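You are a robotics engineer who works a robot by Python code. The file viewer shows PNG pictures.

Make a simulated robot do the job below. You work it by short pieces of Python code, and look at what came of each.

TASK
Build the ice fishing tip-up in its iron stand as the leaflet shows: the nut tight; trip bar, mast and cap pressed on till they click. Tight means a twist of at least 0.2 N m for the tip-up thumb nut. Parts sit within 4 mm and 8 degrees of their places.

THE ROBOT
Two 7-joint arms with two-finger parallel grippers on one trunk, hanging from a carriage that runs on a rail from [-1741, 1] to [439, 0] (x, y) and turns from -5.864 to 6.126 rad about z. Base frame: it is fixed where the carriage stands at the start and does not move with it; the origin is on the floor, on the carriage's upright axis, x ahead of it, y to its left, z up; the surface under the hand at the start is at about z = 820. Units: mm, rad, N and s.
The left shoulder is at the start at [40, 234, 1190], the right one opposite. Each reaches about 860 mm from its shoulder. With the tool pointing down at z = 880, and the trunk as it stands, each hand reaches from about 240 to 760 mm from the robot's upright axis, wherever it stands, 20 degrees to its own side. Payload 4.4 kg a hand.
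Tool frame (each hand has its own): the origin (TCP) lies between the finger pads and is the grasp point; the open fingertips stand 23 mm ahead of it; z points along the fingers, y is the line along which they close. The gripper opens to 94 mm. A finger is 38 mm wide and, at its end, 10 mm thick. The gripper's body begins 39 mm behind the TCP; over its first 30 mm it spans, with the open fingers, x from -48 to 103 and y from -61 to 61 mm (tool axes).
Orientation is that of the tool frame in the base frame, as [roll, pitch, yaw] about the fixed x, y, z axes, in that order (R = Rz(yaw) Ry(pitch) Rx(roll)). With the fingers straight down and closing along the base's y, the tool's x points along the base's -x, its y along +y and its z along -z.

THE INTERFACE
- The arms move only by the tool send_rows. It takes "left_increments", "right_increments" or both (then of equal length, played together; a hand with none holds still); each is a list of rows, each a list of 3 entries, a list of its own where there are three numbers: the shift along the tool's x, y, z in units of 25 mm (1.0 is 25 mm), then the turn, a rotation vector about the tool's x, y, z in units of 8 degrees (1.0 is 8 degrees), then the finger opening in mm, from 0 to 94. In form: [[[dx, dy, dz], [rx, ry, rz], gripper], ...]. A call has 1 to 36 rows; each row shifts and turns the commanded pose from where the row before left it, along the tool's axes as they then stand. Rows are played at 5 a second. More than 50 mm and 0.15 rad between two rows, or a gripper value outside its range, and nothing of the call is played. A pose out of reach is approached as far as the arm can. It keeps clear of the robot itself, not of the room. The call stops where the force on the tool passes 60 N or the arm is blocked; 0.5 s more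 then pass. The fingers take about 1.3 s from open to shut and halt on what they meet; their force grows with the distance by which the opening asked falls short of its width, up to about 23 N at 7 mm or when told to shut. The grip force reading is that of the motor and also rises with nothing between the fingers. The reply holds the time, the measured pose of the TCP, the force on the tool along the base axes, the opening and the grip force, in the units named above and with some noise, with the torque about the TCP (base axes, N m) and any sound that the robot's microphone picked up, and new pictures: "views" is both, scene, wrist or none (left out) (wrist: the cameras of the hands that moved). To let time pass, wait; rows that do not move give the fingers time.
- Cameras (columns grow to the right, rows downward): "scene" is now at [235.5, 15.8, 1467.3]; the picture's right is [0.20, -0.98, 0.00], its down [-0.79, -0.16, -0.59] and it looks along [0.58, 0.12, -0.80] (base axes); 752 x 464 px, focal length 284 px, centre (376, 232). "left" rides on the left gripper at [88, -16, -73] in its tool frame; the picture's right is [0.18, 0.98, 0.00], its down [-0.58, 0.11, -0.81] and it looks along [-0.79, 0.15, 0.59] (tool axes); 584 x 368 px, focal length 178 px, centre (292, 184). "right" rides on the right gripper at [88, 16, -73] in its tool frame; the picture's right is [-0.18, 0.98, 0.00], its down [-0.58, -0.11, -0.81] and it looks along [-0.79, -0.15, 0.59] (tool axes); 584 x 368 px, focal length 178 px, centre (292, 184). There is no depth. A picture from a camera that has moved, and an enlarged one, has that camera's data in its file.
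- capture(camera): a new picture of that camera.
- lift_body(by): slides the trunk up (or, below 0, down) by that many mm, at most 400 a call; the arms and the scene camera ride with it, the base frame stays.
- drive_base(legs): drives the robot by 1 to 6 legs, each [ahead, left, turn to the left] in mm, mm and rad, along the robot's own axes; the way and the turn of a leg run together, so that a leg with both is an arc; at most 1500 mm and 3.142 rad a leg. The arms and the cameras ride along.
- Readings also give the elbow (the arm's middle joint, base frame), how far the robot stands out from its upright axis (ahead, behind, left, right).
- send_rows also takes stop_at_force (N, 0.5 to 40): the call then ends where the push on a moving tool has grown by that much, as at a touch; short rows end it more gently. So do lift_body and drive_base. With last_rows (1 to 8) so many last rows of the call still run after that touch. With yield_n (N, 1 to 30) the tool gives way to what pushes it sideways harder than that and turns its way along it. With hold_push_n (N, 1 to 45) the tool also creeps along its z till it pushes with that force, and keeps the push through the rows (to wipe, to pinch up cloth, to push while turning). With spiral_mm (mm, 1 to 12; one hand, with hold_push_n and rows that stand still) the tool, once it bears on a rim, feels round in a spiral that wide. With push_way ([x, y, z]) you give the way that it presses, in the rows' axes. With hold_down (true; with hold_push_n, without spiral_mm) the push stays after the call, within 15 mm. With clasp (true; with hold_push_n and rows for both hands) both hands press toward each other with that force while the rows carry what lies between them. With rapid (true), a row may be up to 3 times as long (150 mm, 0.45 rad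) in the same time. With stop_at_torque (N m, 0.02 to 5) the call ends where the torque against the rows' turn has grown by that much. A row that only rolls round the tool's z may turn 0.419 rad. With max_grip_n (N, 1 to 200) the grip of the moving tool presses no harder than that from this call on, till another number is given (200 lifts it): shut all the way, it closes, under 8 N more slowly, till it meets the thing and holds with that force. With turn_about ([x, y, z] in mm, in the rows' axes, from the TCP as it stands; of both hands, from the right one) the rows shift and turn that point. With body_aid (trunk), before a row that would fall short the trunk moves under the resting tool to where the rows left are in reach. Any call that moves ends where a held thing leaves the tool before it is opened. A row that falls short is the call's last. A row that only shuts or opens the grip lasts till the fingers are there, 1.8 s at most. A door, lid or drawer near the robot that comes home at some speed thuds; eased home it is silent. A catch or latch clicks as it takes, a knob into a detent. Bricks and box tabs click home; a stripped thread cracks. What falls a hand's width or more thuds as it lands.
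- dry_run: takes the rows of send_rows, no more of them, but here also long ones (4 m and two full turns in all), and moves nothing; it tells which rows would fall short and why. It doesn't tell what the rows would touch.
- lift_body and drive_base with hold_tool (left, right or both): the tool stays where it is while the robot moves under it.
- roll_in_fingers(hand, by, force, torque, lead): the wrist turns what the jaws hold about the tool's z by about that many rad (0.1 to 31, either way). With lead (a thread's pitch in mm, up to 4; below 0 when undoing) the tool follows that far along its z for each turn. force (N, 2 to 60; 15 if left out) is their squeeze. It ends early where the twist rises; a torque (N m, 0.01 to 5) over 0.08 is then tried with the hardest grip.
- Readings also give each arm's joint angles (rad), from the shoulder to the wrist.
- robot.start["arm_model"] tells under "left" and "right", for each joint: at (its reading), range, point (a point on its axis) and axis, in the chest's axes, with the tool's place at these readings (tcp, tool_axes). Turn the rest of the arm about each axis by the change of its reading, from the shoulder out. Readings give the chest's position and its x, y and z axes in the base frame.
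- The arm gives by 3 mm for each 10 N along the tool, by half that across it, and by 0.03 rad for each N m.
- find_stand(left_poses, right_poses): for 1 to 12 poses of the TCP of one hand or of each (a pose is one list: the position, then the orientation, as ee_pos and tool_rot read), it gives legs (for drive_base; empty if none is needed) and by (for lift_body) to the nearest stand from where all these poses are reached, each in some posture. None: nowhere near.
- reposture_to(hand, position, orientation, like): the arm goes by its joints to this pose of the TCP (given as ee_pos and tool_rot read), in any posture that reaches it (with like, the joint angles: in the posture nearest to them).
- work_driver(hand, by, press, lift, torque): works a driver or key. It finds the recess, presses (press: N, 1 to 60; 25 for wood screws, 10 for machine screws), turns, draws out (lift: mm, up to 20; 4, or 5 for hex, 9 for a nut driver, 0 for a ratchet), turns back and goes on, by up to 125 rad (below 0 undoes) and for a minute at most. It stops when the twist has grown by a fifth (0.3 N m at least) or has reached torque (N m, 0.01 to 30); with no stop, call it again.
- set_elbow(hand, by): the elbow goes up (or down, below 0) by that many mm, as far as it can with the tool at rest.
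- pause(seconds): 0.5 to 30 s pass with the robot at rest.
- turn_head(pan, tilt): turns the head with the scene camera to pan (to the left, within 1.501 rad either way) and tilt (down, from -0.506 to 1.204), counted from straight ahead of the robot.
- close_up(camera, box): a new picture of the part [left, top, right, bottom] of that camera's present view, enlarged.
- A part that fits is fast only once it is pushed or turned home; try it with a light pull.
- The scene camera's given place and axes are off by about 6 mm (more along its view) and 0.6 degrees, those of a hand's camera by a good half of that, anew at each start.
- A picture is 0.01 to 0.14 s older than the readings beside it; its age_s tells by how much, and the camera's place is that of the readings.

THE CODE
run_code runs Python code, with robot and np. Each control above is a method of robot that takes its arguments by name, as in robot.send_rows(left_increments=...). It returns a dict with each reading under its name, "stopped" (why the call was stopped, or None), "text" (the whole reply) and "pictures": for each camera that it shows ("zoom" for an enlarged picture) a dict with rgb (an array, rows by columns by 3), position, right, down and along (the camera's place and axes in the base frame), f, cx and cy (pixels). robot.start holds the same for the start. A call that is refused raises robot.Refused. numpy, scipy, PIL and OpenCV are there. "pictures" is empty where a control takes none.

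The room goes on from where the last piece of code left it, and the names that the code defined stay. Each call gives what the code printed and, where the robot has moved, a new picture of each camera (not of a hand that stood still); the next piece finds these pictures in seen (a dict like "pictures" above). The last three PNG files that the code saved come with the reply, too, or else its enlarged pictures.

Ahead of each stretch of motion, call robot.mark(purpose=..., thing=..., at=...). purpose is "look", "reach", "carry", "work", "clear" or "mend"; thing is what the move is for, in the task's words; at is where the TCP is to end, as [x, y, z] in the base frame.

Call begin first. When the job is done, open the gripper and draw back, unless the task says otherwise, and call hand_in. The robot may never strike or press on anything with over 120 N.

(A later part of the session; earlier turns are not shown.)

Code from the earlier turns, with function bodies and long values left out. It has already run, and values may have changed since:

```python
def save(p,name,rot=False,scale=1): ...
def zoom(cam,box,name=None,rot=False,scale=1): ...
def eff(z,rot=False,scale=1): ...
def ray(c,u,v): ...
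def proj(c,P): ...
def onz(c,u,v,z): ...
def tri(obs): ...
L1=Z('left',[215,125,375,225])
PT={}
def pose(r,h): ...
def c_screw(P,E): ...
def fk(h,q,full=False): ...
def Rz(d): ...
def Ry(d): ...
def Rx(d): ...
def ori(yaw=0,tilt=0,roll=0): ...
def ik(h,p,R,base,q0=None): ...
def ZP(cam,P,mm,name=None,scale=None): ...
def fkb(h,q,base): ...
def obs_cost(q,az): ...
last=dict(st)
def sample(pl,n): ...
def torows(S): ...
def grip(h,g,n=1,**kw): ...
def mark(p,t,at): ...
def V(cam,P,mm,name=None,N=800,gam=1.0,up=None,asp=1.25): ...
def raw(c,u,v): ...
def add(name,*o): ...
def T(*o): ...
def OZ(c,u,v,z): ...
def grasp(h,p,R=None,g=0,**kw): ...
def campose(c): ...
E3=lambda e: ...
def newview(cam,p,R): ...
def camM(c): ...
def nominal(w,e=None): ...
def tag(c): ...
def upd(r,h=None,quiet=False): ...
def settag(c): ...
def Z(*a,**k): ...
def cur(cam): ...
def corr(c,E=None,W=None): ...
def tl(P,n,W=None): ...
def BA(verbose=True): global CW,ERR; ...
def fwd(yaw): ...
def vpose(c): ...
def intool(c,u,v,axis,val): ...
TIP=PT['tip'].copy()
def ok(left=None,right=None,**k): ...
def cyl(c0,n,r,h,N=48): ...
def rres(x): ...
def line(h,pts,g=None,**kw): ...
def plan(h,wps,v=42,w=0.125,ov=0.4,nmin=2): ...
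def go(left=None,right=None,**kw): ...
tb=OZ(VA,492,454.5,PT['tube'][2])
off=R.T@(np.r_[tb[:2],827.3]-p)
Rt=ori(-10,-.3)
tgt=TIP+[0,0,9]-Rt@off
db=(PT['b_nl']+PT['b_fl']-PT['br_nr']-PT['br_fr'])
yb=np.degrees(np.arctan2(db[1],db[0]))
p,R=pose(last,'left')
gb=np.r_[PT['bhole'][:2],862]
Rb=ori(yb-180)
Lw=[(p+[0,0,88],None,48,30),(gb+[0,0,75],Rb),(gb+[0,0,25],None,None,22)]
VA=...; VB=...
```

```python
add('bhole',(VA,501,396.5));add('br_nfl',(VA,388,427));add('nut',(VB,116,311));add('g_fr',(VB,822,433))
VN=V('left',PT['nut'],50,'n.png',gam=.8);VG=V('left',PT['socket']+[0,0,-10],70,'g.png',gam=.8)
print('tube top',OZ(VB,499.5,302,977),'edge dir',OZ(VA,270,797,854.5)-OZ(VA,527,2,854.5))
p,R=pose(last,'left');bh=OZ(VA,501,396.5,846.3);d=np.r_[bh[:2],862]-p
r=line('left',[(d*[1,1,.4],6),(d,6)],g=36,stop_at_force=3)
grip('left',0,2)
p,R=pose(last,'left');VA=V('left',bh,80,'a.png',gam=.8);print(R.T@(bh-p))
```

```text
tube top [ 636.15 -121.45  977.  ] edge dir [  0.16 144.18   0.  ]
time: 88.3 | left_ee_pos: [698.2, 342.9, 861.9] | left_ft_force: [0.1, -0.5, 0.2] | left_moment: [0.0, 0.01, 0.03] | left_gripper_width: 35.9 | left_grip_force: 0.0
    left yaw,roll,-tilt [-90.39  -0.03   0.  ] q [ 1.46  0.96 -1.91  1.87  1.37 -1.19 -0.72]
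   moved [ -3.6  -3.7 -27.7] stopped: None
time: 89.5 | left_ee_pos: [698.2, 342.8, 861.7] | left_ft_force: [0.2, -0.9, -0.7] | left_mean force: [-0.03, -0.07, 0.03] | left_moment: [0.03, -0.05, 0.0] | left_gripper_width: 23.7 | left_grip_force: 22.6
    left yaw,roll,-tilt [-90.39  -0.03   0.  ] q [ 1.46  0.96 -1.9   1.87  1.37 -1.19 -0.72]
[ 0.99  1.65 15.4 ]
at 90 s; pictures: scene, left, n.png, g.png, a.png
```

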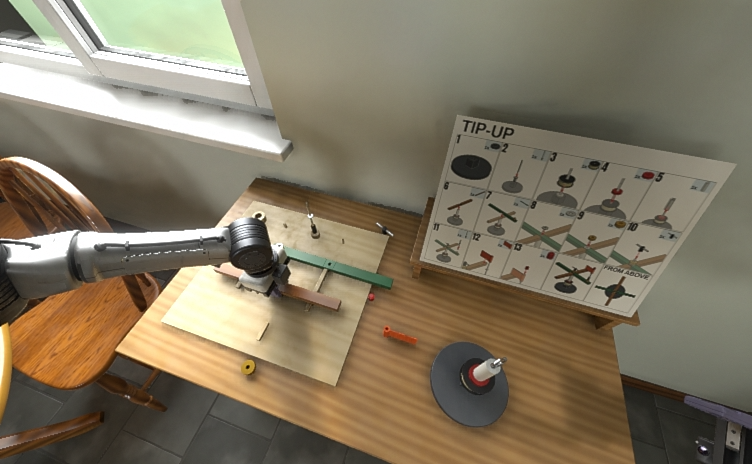

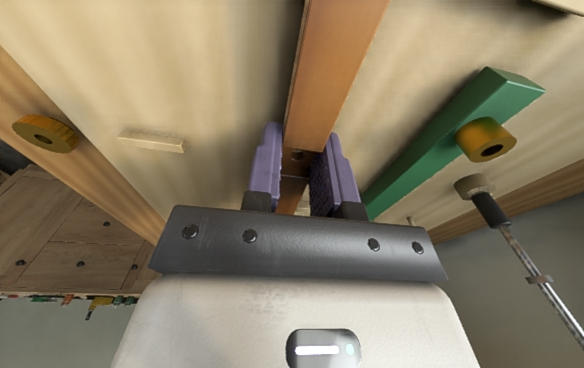

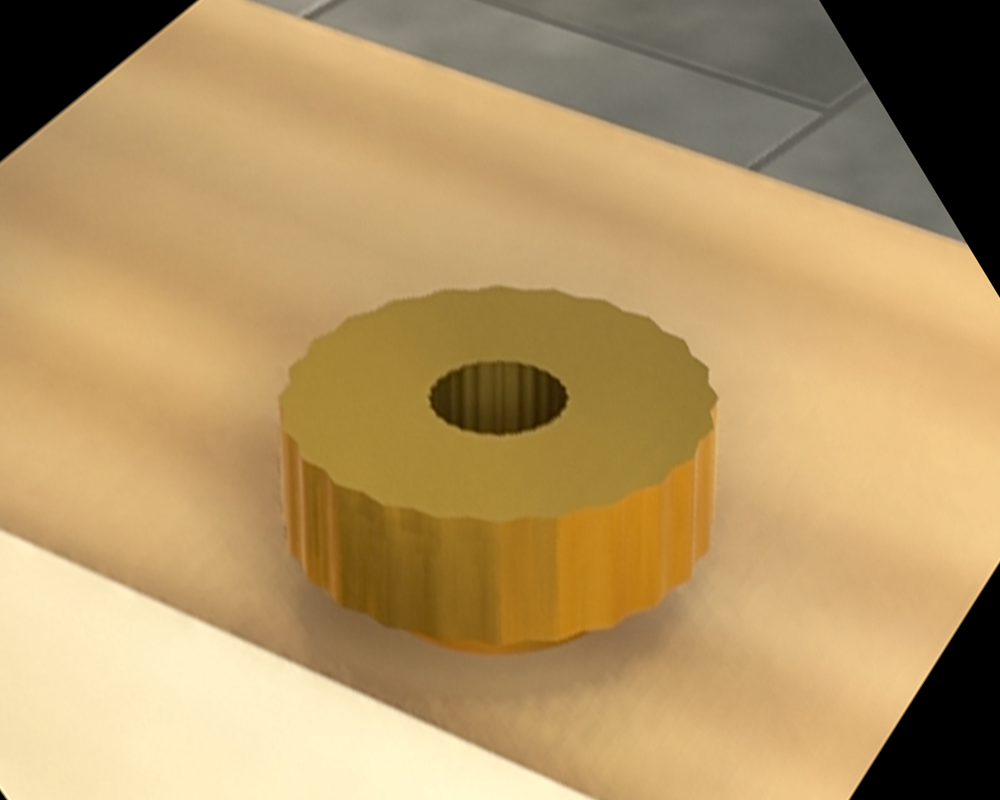

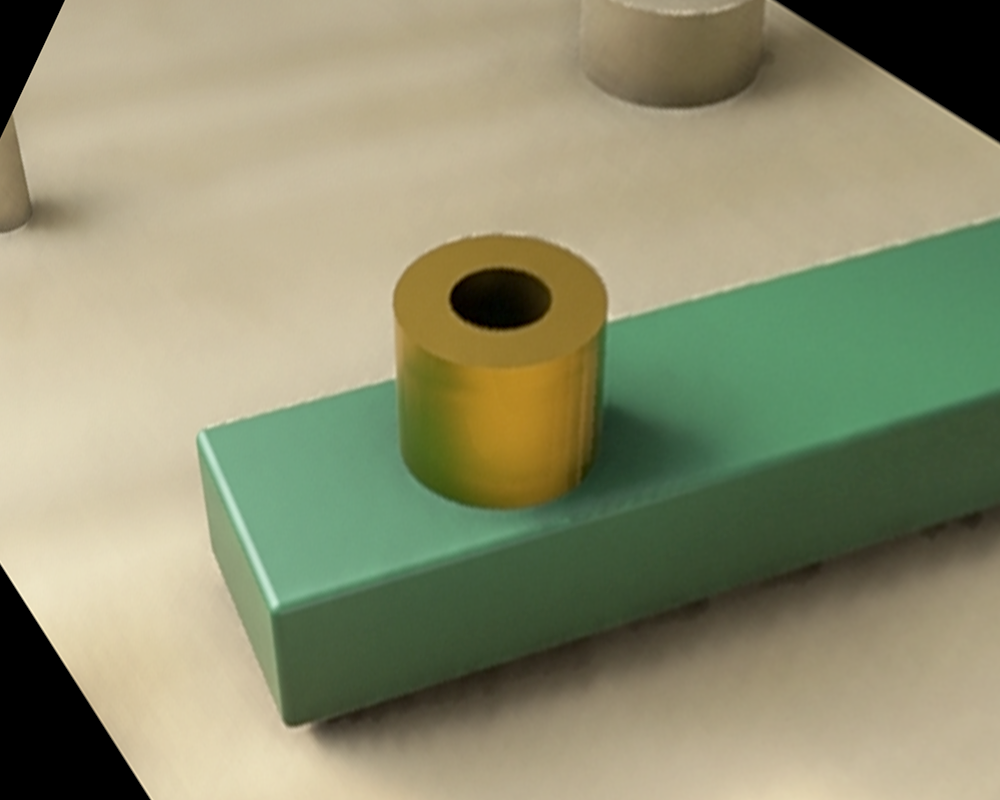

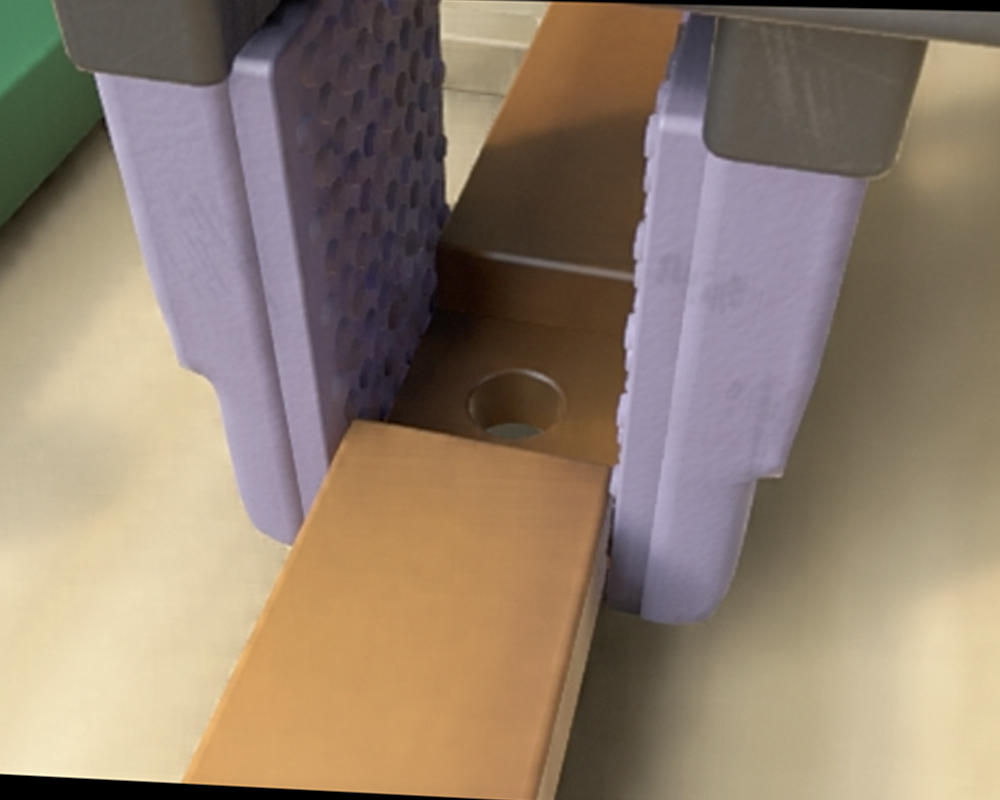

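```python
add('nut',(VN,498.5,397.5));add('socket',(VG,500.5,298))
def zat(c,u,v,xy):
    c,u,v=raw(c,u,v);o,d=ray(corr(c),u,v);t=(np.array(xy[:2])-o[:2])@d[:2]/(d[:2]@d[:2]);return o+d*t
TIP=PT['tip'].copy();print('tube top',zat(VB,499.5,302,TIP))
off=intool(VA,516.5,403.5,2,p[2]-846.5);print(off);off[2]+=9
Rt=ori(-96.2);tgt=TIP+[0,0,9]-Rt@off
Lw=[(p+[0,0,70],None,0,30),([680,200,tgt[2]+25],),(tgt+[0,0,22],Rt),(tgt,None,None,20)]
for a in sample(plan('left',Lw,ov=.4),12): print(a[0]+a[1]@(off+[-160,0,0])-TIP)
if ok(Lw,ov=.4):
    mark('carry','brown cross arm',tgt);go(Lw,ov=.4)
    VA=V('left',TIP+[0,0,10],90,'a.png',gam=.7);VB=V('right',TIP+[0,0,5],70,'b.png',gam=.7);VS=V('scene',TIP+[0,0,0],90,'c.png',gam=.8)
```

```text
tube top [ 637.67 -113.27  974.2 ]
[ 1.27 -0.11 15.2 ]
[  59.15  297.37 -188.31]
[  59.15  297.37 -167.6 ]
[  58.88  295.38 -129.56]
[ 55.42 270.32 -89.7 ]
[ 49.67 228.65 -45.65]
[ 42.97 181.62  -0.49]
[ 32.49 117.83  29.15]
[20.81 53.81 32.75]
[  7.62 -17.21  32.07]
[ -5.08 -85.55  31.41]
[ -14.76 -137.65   30.92]
[ -18.91 -159.95   24.28]
[ -18.92 -160.05    8.7 ]
time: 94.0 | left_ee_pos: [638.3, -116.6, 1058.9] | left_ft_force: [0.0, 0.0, -1.2] | left_moment: [0.03, -0.02, 0.02] | left_gripper_width: 23.7 | left_grip_force: 23.1
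    left yaw,roll,-tilt [-95.78  -0.03  -0.17] q [ 1.76 -0.09 -1.66  1.72  1.75 -1.44  0.01]
   err [ 0.48 -2.03 -0.11]
at 94 s; pictures: scene, left, a.png, b.png, c.png
```

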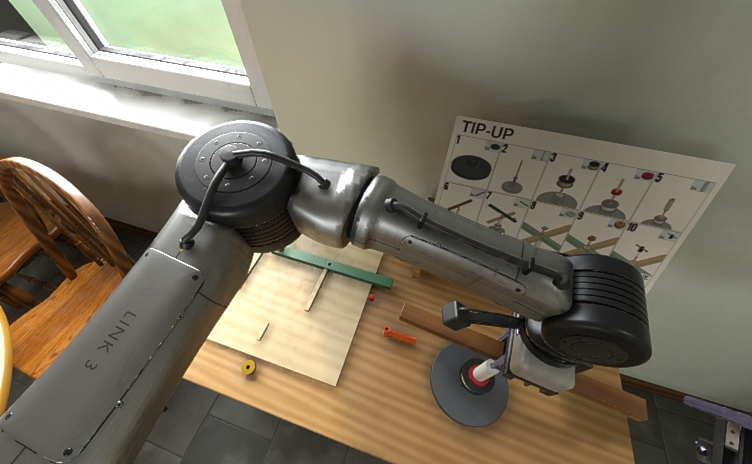

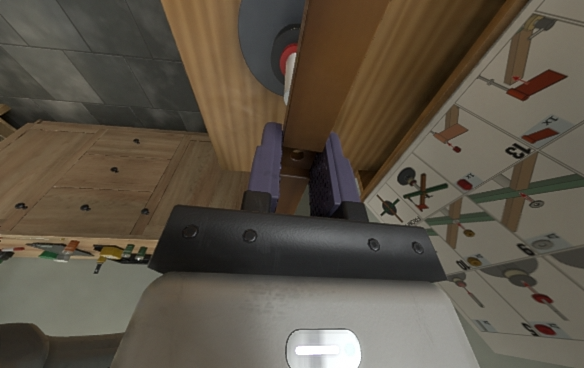

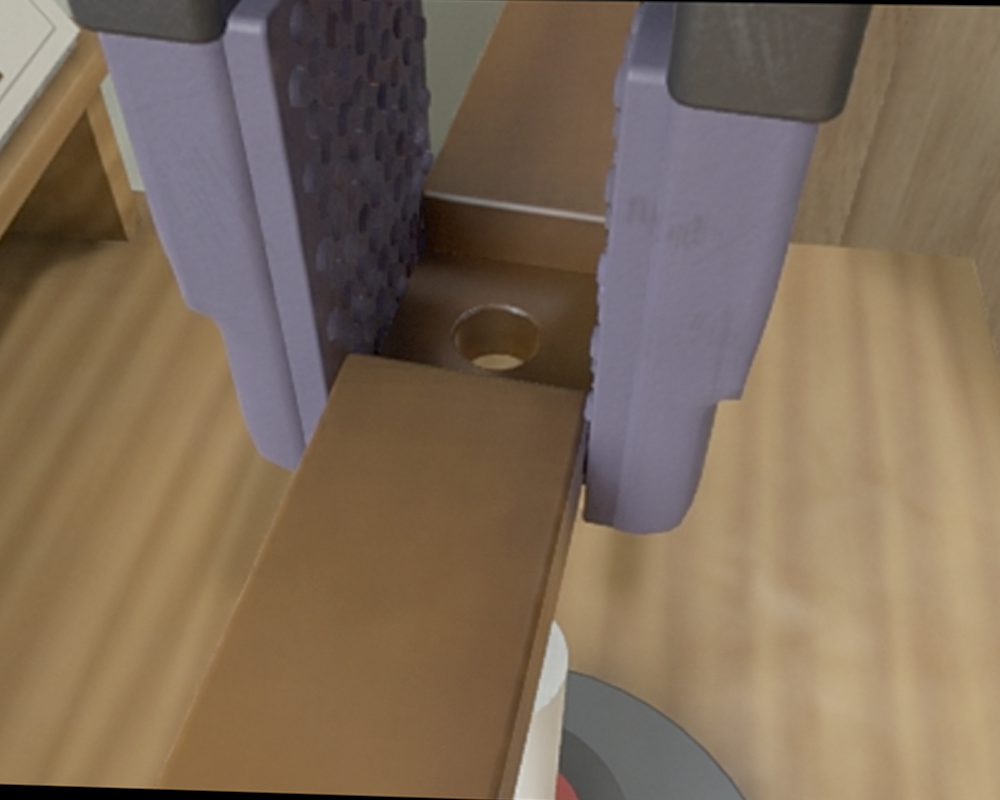

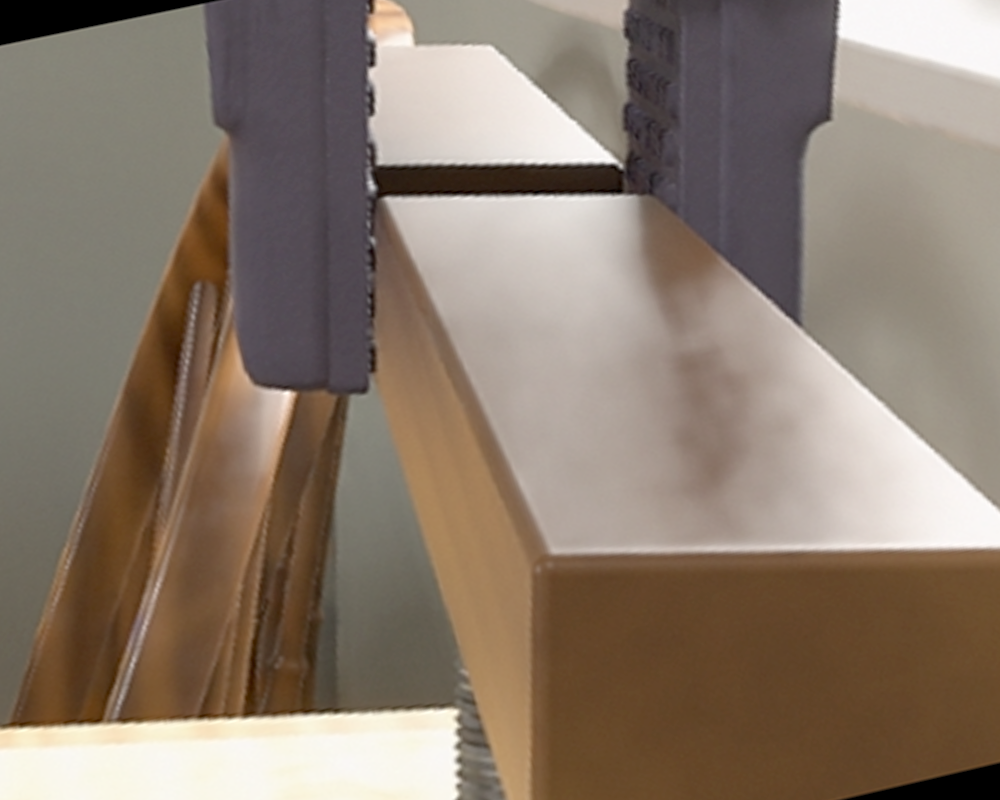

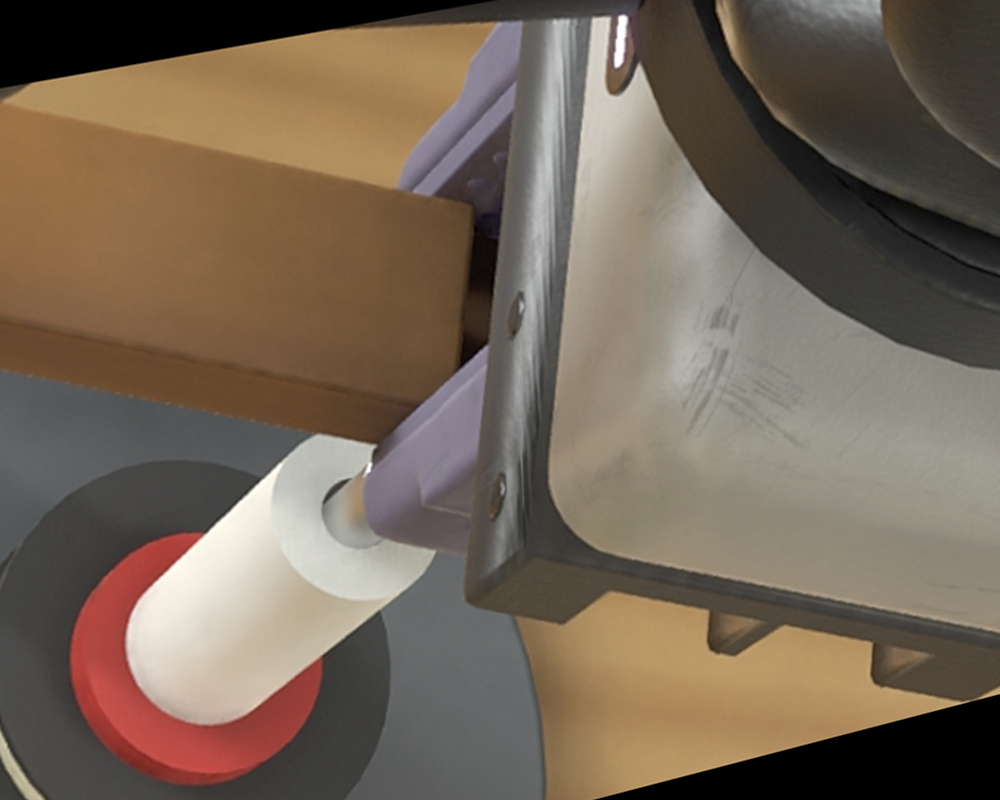

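```python
TIP=np.array([637.85,-112.9,1025.8])
def settle(h,off,goal,bias=(0,0,0),**kw):
    p,R=pose(last,h);d=goal-(p+R@off)+bias;r=line(h,[(d,3.5)],**kw);p,R=pose(last,h);e=goal-(p+R@off);print('   left to go',e);return e
e=settle('left',off,TIP+[0,0,2.5],bias=[-.2,-1,0])
if np.linalg.norm(e[:2])<1.6:
    p,R=pose(last,'left');dz=974.3-(p+R@off)[2];exy=e*[1,1,0]
    mark('carry','brown cross arm',p+exy+[0,0,dz])
    line('left',[(exy+[0,0,-2],2),(exy+[0,0,-22],4),(exy+[0,0,dz+4],6),(exy+[0,0,dz-1],2.5)],stop_at_force=3.5)
VA=V('left',TIP+[0,0,-35],90,'a.png',gam=.7);VB=V('right',TIP+[0,0,-40],110,'b.png',gam=.7)
```

```text
time: 94.9 | left_ee_pos: [638.2, -113.8, 1051.4] | left_ft_force: [-0.5, -0.3, -0.5] | left_moment: [0.03, -0.01, 0.05] | left_gripper_width: 23.7 | left_grip_force: 23.0
    left yaw,roll,-tilt [-95.78  -0.03  -0.17] q [ 1.75 -0.08 -1.67  1.73  1.73 -1.43  0.02]
   moved [-0.1  2.8 -7.5] stopped: None
   left to go [-0.34 -0.3   1.1 ]
time: 98.6 | left_ee_pos: [637.2, -114.2, 998.6] | left_ft_force: [-0.1, 0.4, -0.4] | left_moment: [-0.03, 0.0, 0.0] | left_gripper_width: 23.7 | left_grip_force: 22.9 | stopped in row 14 (left hand): the force on the tool changed by as much as was asked; the commanded pose now lies on the row's line, as far along as the tool got
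    left yaw,roll,-tilt [-95.78  -0.03  -0.17] q [ 1.68 -0.1  -1.75  1.73  1.65 -1.36  0.03]
   moved [ -1.   -0.4 -52.8] stopped: stopped in row 14 (left hand): the force on the tool changed by as much as was asked; the commanded pose now lies on the row's line, as far along as the tool got
at 99 s; pictures: scene, left, a.png, b.png
```

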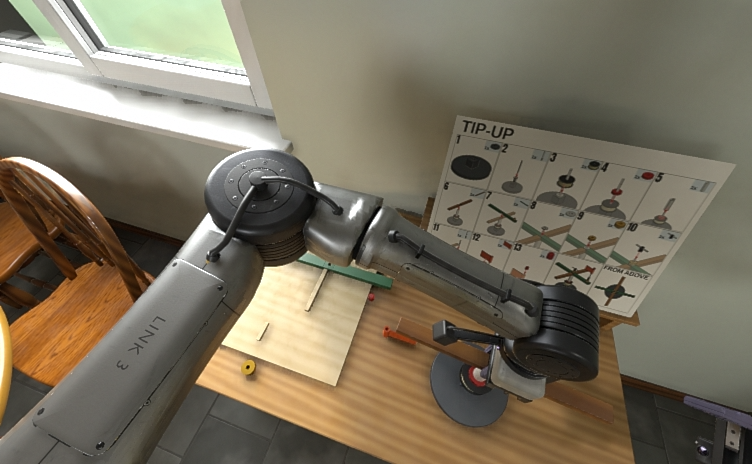

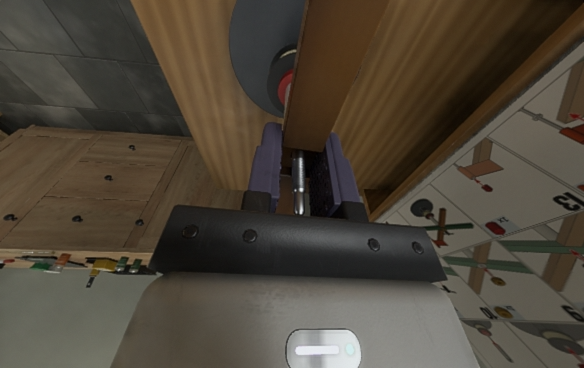

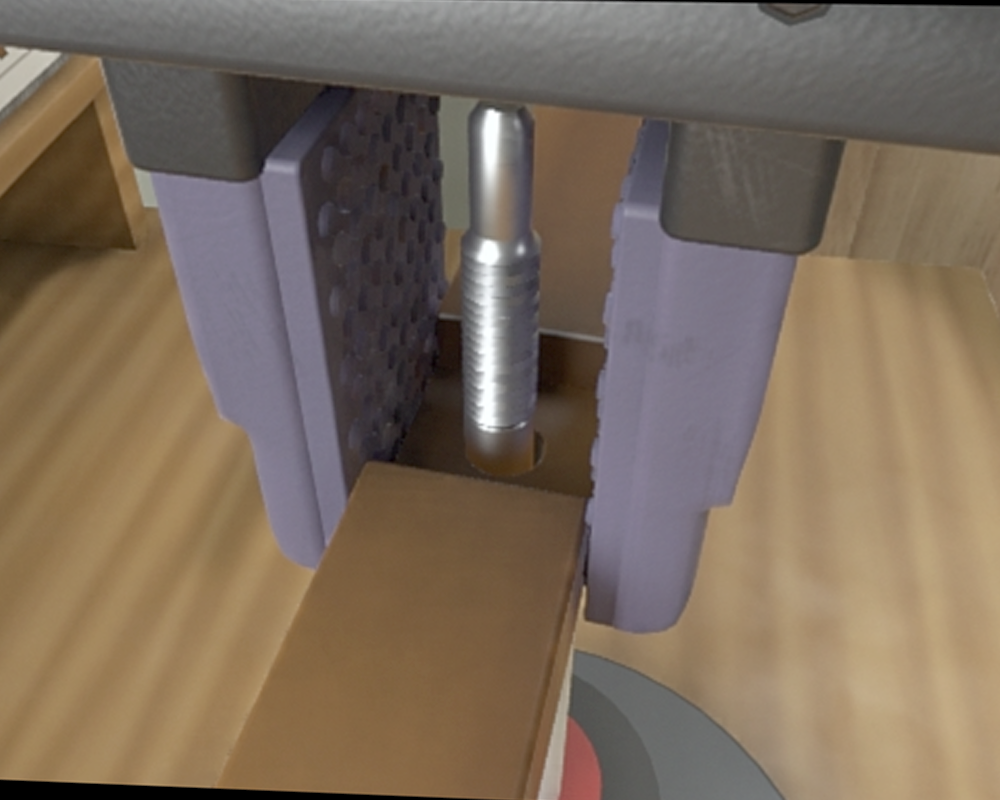

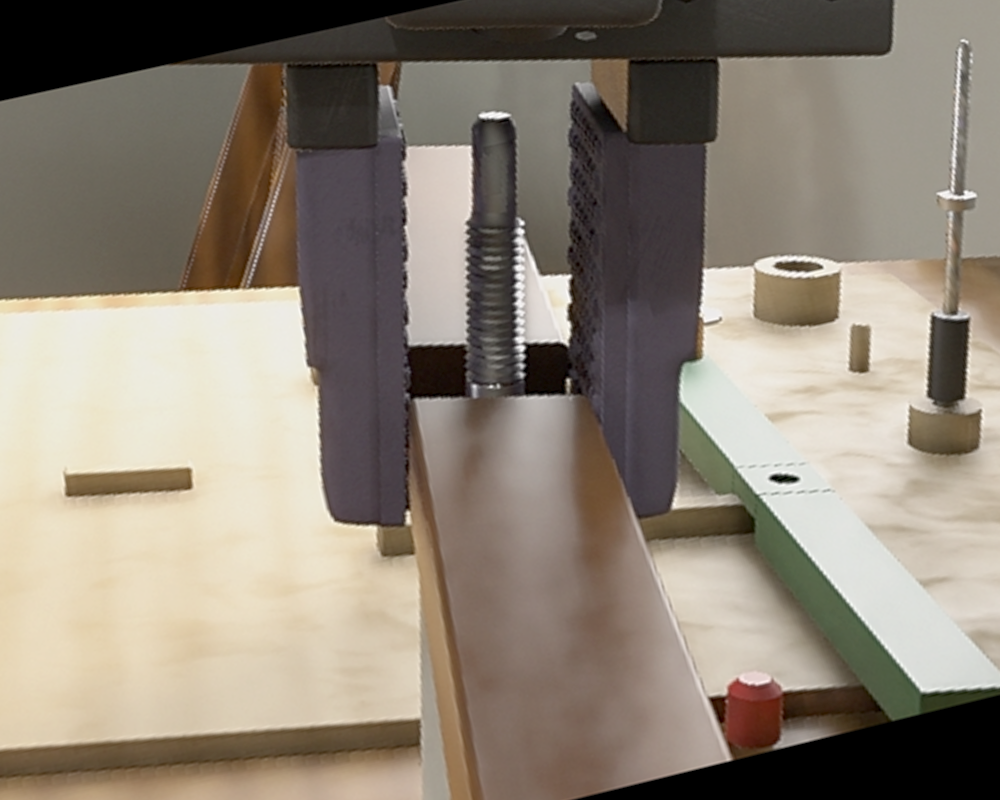

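```python
BA(['ghole','socket','g_nl','g_fr','nut'])
dg=PT['socket']-PT['ghole'];yg=np.degrees(np.arctan2(dg[1],dg[0]));print(yg,np.linalg.norm(dg[:2]))
print('rail',OZ(L1,897,472,837.5),OZ(L1,923,472,837.5))
p,R=pose(last,'left');gg=np.r_[PT['ghole'][:2],853.5]+37*fwd(yg);Rg=ori(yg-180)
Lw=[(p+[0,0,85],None,44,30),(gg+[-12,0,135],Rg),(gg+[0,0,25],None,None,25)]
if ok(Lw,ov=.27):
    mark('clear','brown cross arm',Lw[0][0]);grip('left',44)
    mark('reach','green cross arm',gg);go(Lw,ov=.27)
    VA=V('left',PT['ghole']+[0,20,0],130,'a.png',gam=.8);VB=V('right',TIP+[0,0,-50],130,'b.png',gam=.8);VS=V('scene',TIP+[0,0,-35],290,'c.png',gam=.8,asp=1.6)
```

```text
cost 54.139592632792684 613 303 worst view shift 2.0
scene [2.88 2.43 6.56] [-0.56  0.17 -0.11] sd [1.03 1.02 0.91 0.09 0.09 0.09]
left [3.98 0.85 6.06] [ 0.29 -0.1  -0.41] sd [0.19 0.37 0.33 0.06 0.06 0.05]
right [5.14 0.36 9.07] [-0.11  0.35  0.22] sd [0.19 0.42 0.43 0.07 0.05 0.05]
g_fr [800.21  87.99 845.11] sd [0.91 0.63 1.01] [0.5, 0.8, 0.3, 0.1]
g_nl [781.51 407.12 846.06] sd [0.78 0.73 1.06] [0.5, 1.1, 0.1, 0.9, 1.2]
ghole [790.56 247.62 846.44] sd [0.57 0.6  0.86] [0.6, 0.4, 0.4, 0.2]
nut [527.58 315.54 834.98] sd [0.4  0.37 0.56] [0.8, 0.7, 0.2, 0.7, 0.1]
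socket [792.41 382.38 863.09] sd [0.36 0.34 0.56] [0.8, 0.7, 1.5, 0.4, 1.0, 0.8, 0.8]
89.21402465296825 134.76865313989043
rail [778.03 260.06 837.5 ] [779.98 250.23 837.5 ]
time: 99.3 | left_ee_pos: [637.1, -114.2, 998.6] | left_ft_force: [0.4, 0.2, 0.4] | left_mean force: [0.35, 0.34, -0.27] | left_moment: [0.0, 0.01, 0.0] | left_gripper_width: 43.9 | left_grip_force: 0.1
    left yaw,roll,-tilt [-95.78  -0.03  -0.17] q [ 1.68 -0.1  -1.75  1.72  1.65 -1.36  0.03]
time: 104.7 | left_ee_pos: [793.5, 284.6, 880.5] | left_ft_force: [-0.6, -0.1, -0.7] | left_moment: [0.01, 0.0, -0.02] | left_gripper_width: 43.9 | left_grip_force: 0.1
    left yaw,roll,-tilt [-91.25  -0.15   0.17] q [ 1.48  0.69 -1.86  1.57  1.5  -1.23 -0.79]
   err [ 2.43 -0.02  2.  ]
at 105 s; pictures: scene, left, a.png, b.png, c.png
```

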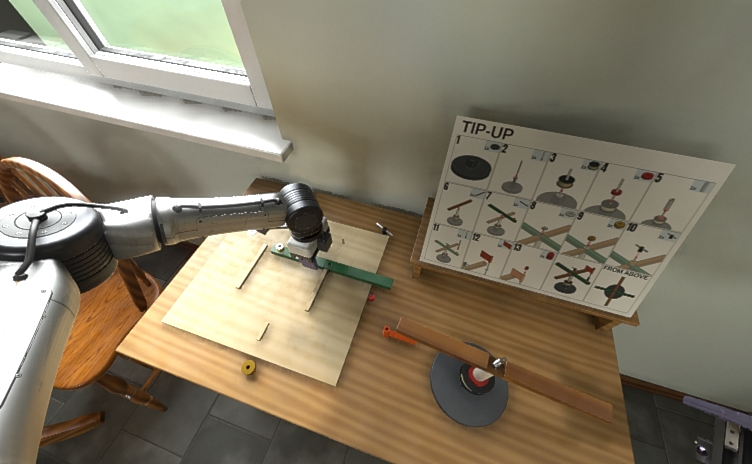

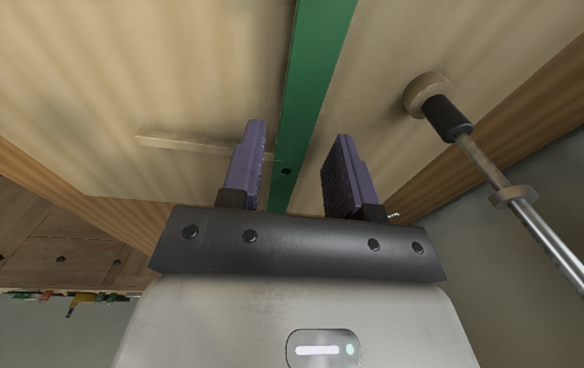

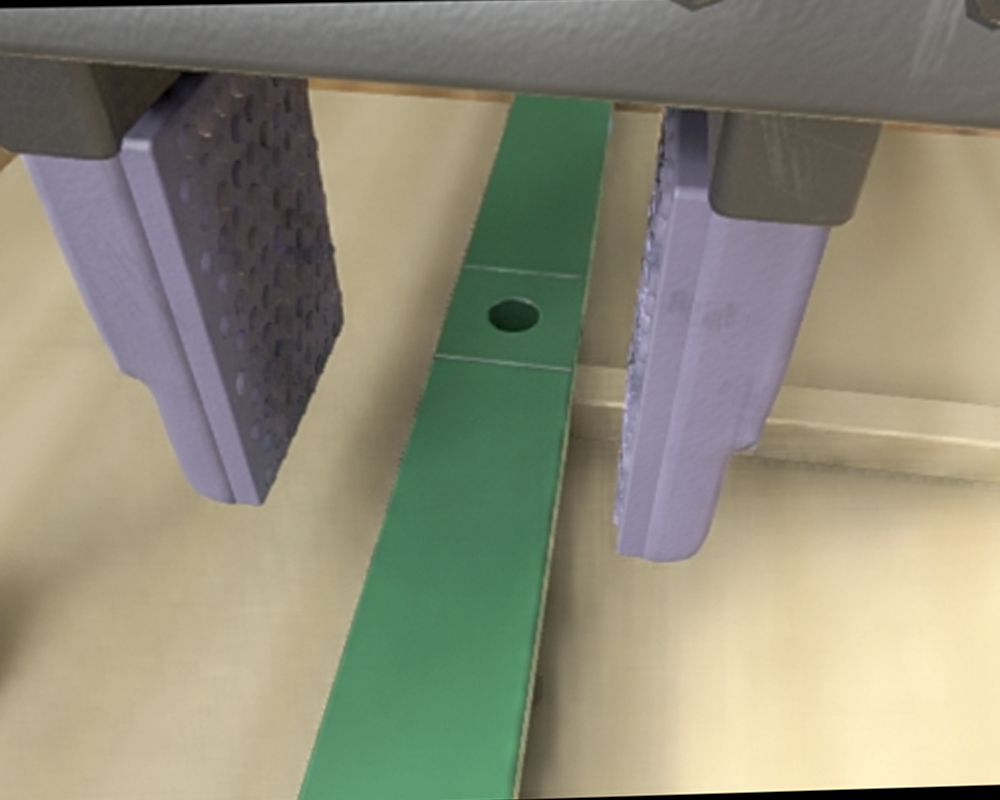

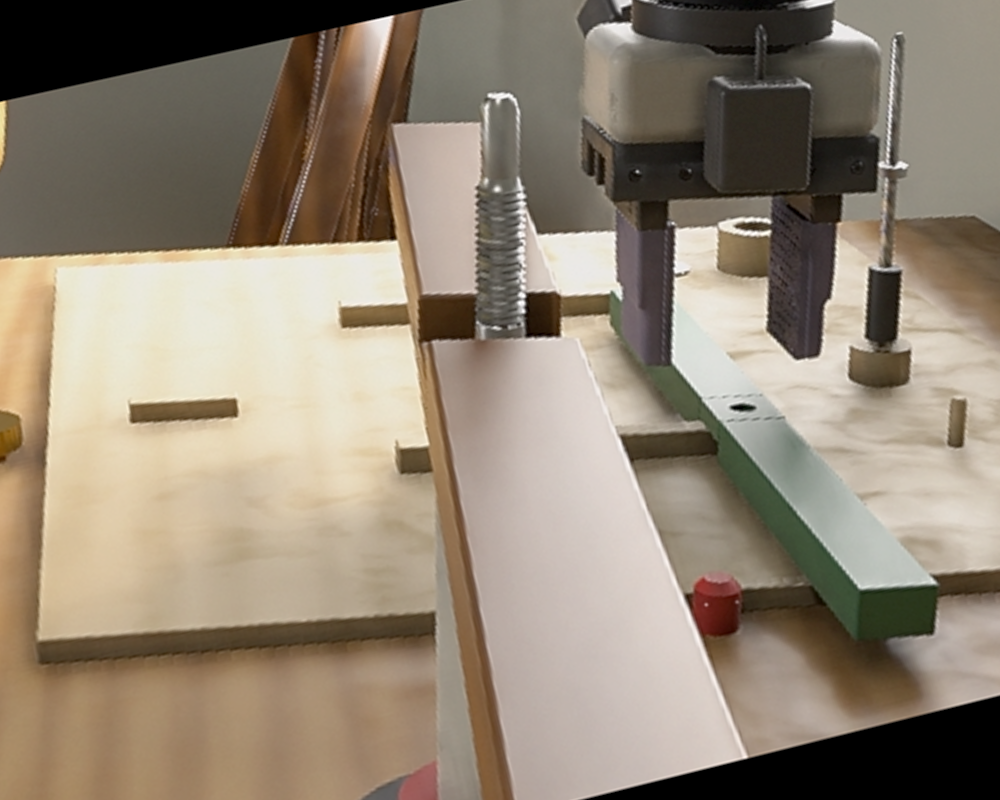

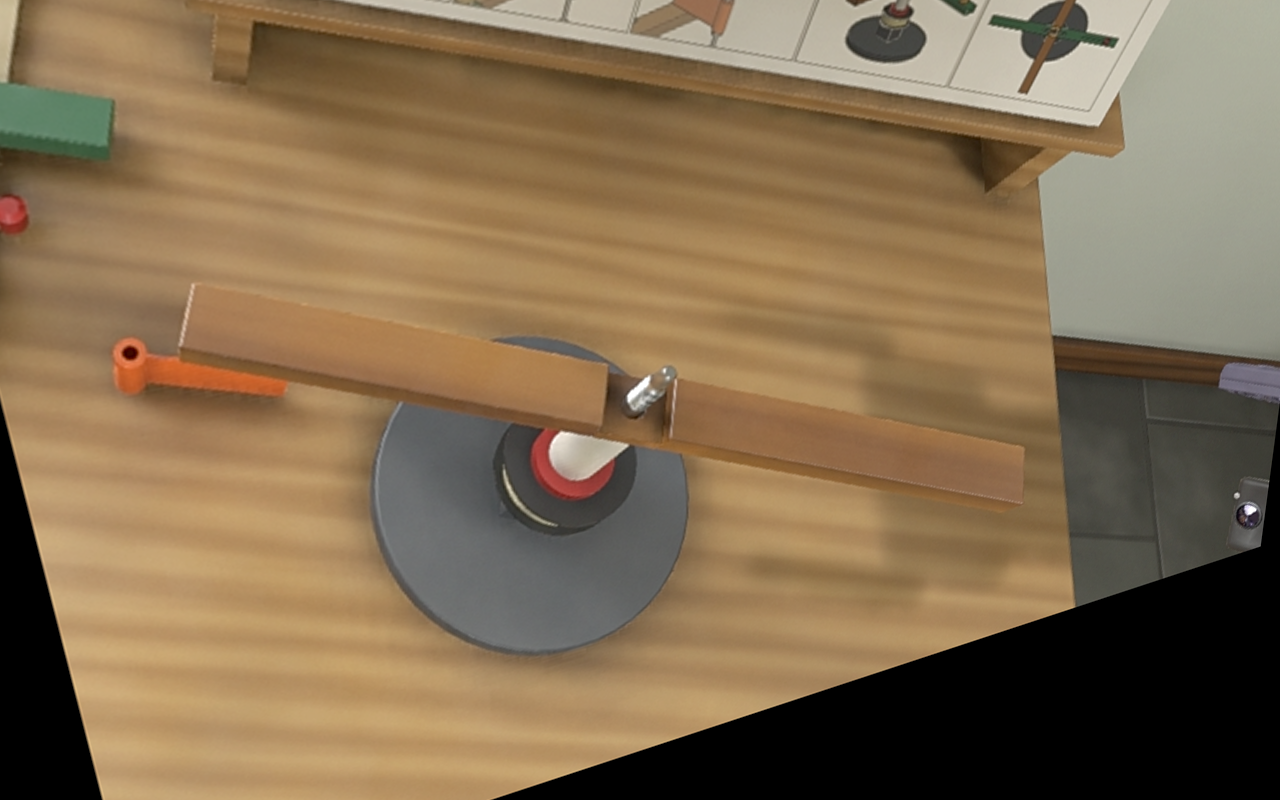

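```python
add('ghole',(VA,513.5,315.5))
c4=[OZ(VS,u,v,992.4) for u,v in ((194,284),(180,347),(1024,447),(1022,503))];print(c4);dd=c4[0]+c4[1]-c4[2]-c4[3];YB=np.degrees(np.arctan2(dd[1],dd[0]));print('brown yaw',YB)
dd=OZ(VB,392,125,992.4)-OZ(VB,512,798,992.4);print(np.degrees(np.arctan2(dd[1],dd[0])),'tip',zat(VB,500.5,96,TIP))
p,R=pose(last,'left');gh=OZ(VA,513.5,315.5,846.3);d=np.r_[gh[:2],853.3]+37.5*fwd(yg)-p+[.9,.6,0];print(gh,d)
r=line('left',[(d*[1,1,.4],6),(d,5)],g=36,stop_at_force=3)
if not r['stopped']: grip('left',0,2)
p,R=pose(last,'left');VA=V('left',gh+[0,20,0],90,'a.png',gam=.7);print(R.T@(gh-p))
```

```text
[array([663.85,  44.06, 992.4 ]), array([641.44,  46.57, 992.4 ]), array([ 632.17, -270.87,  992.4 ]), array([ 609.53, -268.01,  992.4 ])]
brown yaw 84.23171987538552
84.16863299491081 tip [ 637.93 -112.91 1025.52]
[791.16 246.11 846.3 ] [ -0.93  -0.39 -27.2 ]
time: 106.3 | left_ee_pos: [791.7, 283.2, 853.3] | left_ft_force: [0.5, 0.1, -0.9] | left_moment: [0.0, 0.0, -0.01] | left_gripper_width: 35.7 | left_grip_force: 0.0
    left yaw,roll,-tilt [-91.25  -0.15   0.17] q [ 1.44  0.68 -1.86  1.54  1.47 -1.2  -0.79]
   moved [ -1.8  -1.4 -27.2] stopped: None
time: 107.2 | left_ee_pos: [791.7, 283.2, 853.2] | left_ft_force: [-0.2, -0.1, 0.3] | left_mean force: [-0.05, 0.01, -0.24] | left_moment: [0.03, 0.0, -0.03] | left_gripper_width: 23.3 | left_grip_force: 23.2
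    left yaw,roll,-tilt [-91.25  -0.15   0.17] q [ 1.44  0.68 -1.86  1.54  1.47 -1.2  -0.79]
[-37.11   0.28   6.79]
at 107 s; pictures: scene, left, a.png
```

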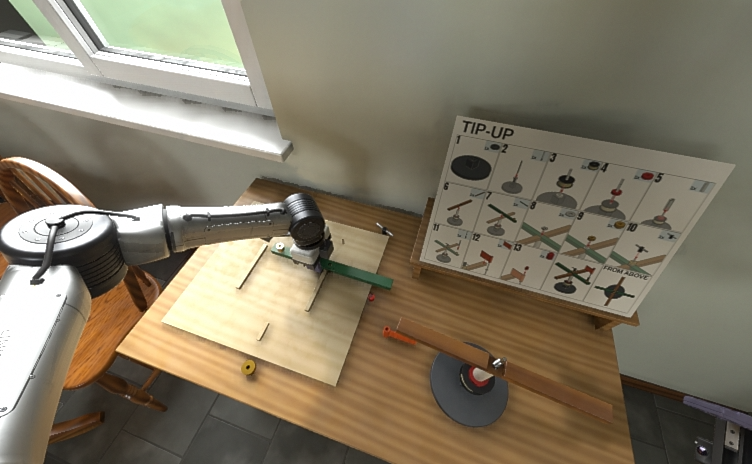

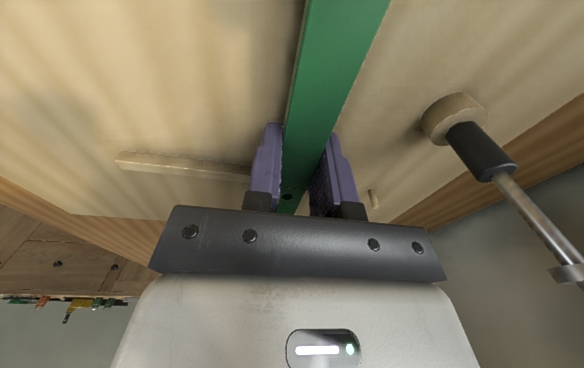

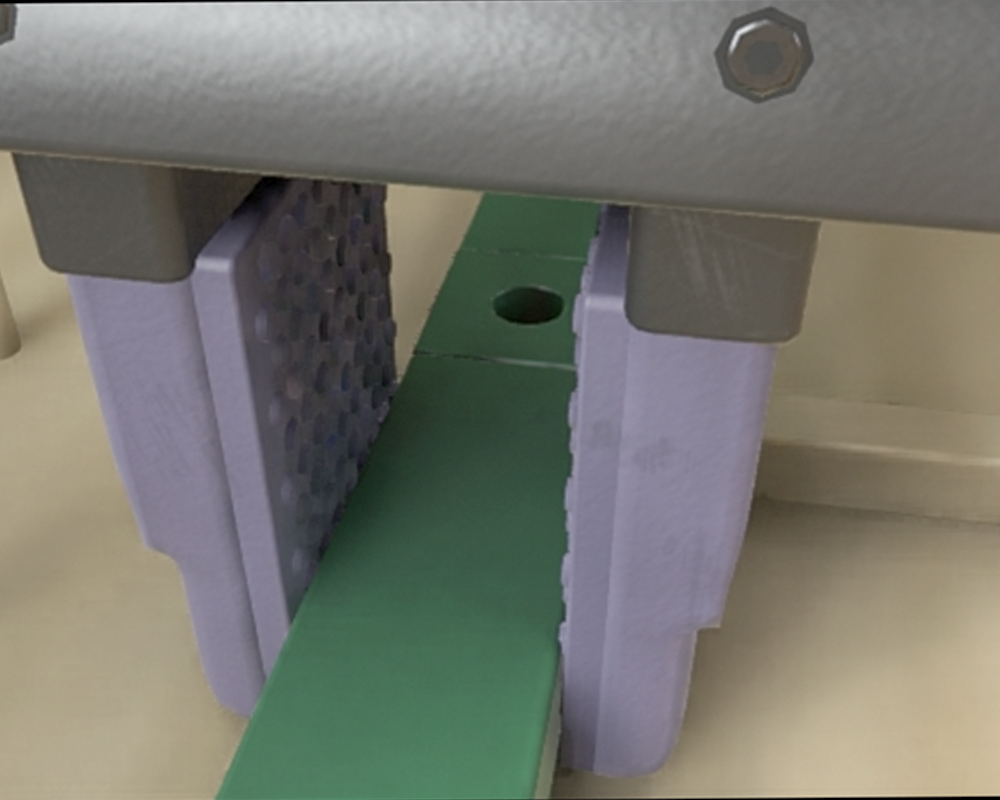

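```python
off=intool(VA,528.5,304.5,2,p[2]-846.3);print(off);off[2]+=9
Rt=ori(YB-270,-.1);tgt=TIP+[0,0,15]-Rt@off
Lw=[(p+[-8,0,200],None,0,36),(tgt+[0,0,22],Rt),(tgt,None,None,20)]
for a in sample(plan('left',Lw,ov=.3),14): print(a[0]+a[1]@(off+[-160,0,9]),a[0]+a[1]@(off+[160,0,9]))
if ok(Lw,ov=.3):
    mark('carry','green cross arm',tgt);go(Lw,ov=.3)
    VA=V('left',TIP+[10,0,10],90,'a.png',gam=.7);VB=V('right',TIP+[10,0,-5],90,'b.png',gam=.7);VS=V('scene',TIP+[0,0,0],110,'c.png',gam=.8)
```

```text
[-37.86   0.06   6.9 ]
[787.38  85.47 827.71] [794.36 405.39 828.67]
[786.26  85.47 855.82] [793.23 405.39 856.78]
[783.72  85.47 919.18] [790.7  405.39 920.14]
[781.03  85.46 986.34] [788.01 405.38 987.3 ]
[ 766.7    74.15 1026.6 ] [ 789.14  393.36 1027.53]
[ 733.62   46.84 1030.46] [ 795.99  360.7  1031.32]
[ 686.55   12.41 1033.37] [ 805.36  309.53 1034.13]
[ 632.99  -21.02 1036.87] [ 814.59  242.46 1037.53]
[ 581.12  -48.24 1040.67] [ 820.69  163.91 1041.24]
[ 537.91  -67.78 1044.44] [ 821.43   80.6  1044.97]
[ 507.19  -80.96 1047.9 ] [ 816.52    0.97 1048.41]
[ 488.94  -89.86 1050.74] [ 808.05  -66.06 1051.26]
[ 480.3   -95.6  1052.67] [ 799.87 -112.18 1053.22]
[ 477.81  -97.83 1049.37] [ 796.19 -129.97 1049.93]
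[ 477.81  -97.83 1031.42] [ 796.18 -129.99 1031.98]
time: 113.2 | left_ee_pos: [675.0, -117.8, 1053.6] | left_ft_force: [-1.0, 0.0, -1.6] | left_moment: [-0.05, -0.05, 0.05] | left_gripper_width: 23.3 | left_grip_force: 23.1
    left yaw,roll,-tilt [174.16  -0.03   0.4 ] q [ 1.7  -0.09 -1.62  1.6   1.69 -1.5  -1.66]
   err [-0.49 -1.16 -3.17]
at 113 s; pictures: scene, left, a.png, b.png, c.png
```

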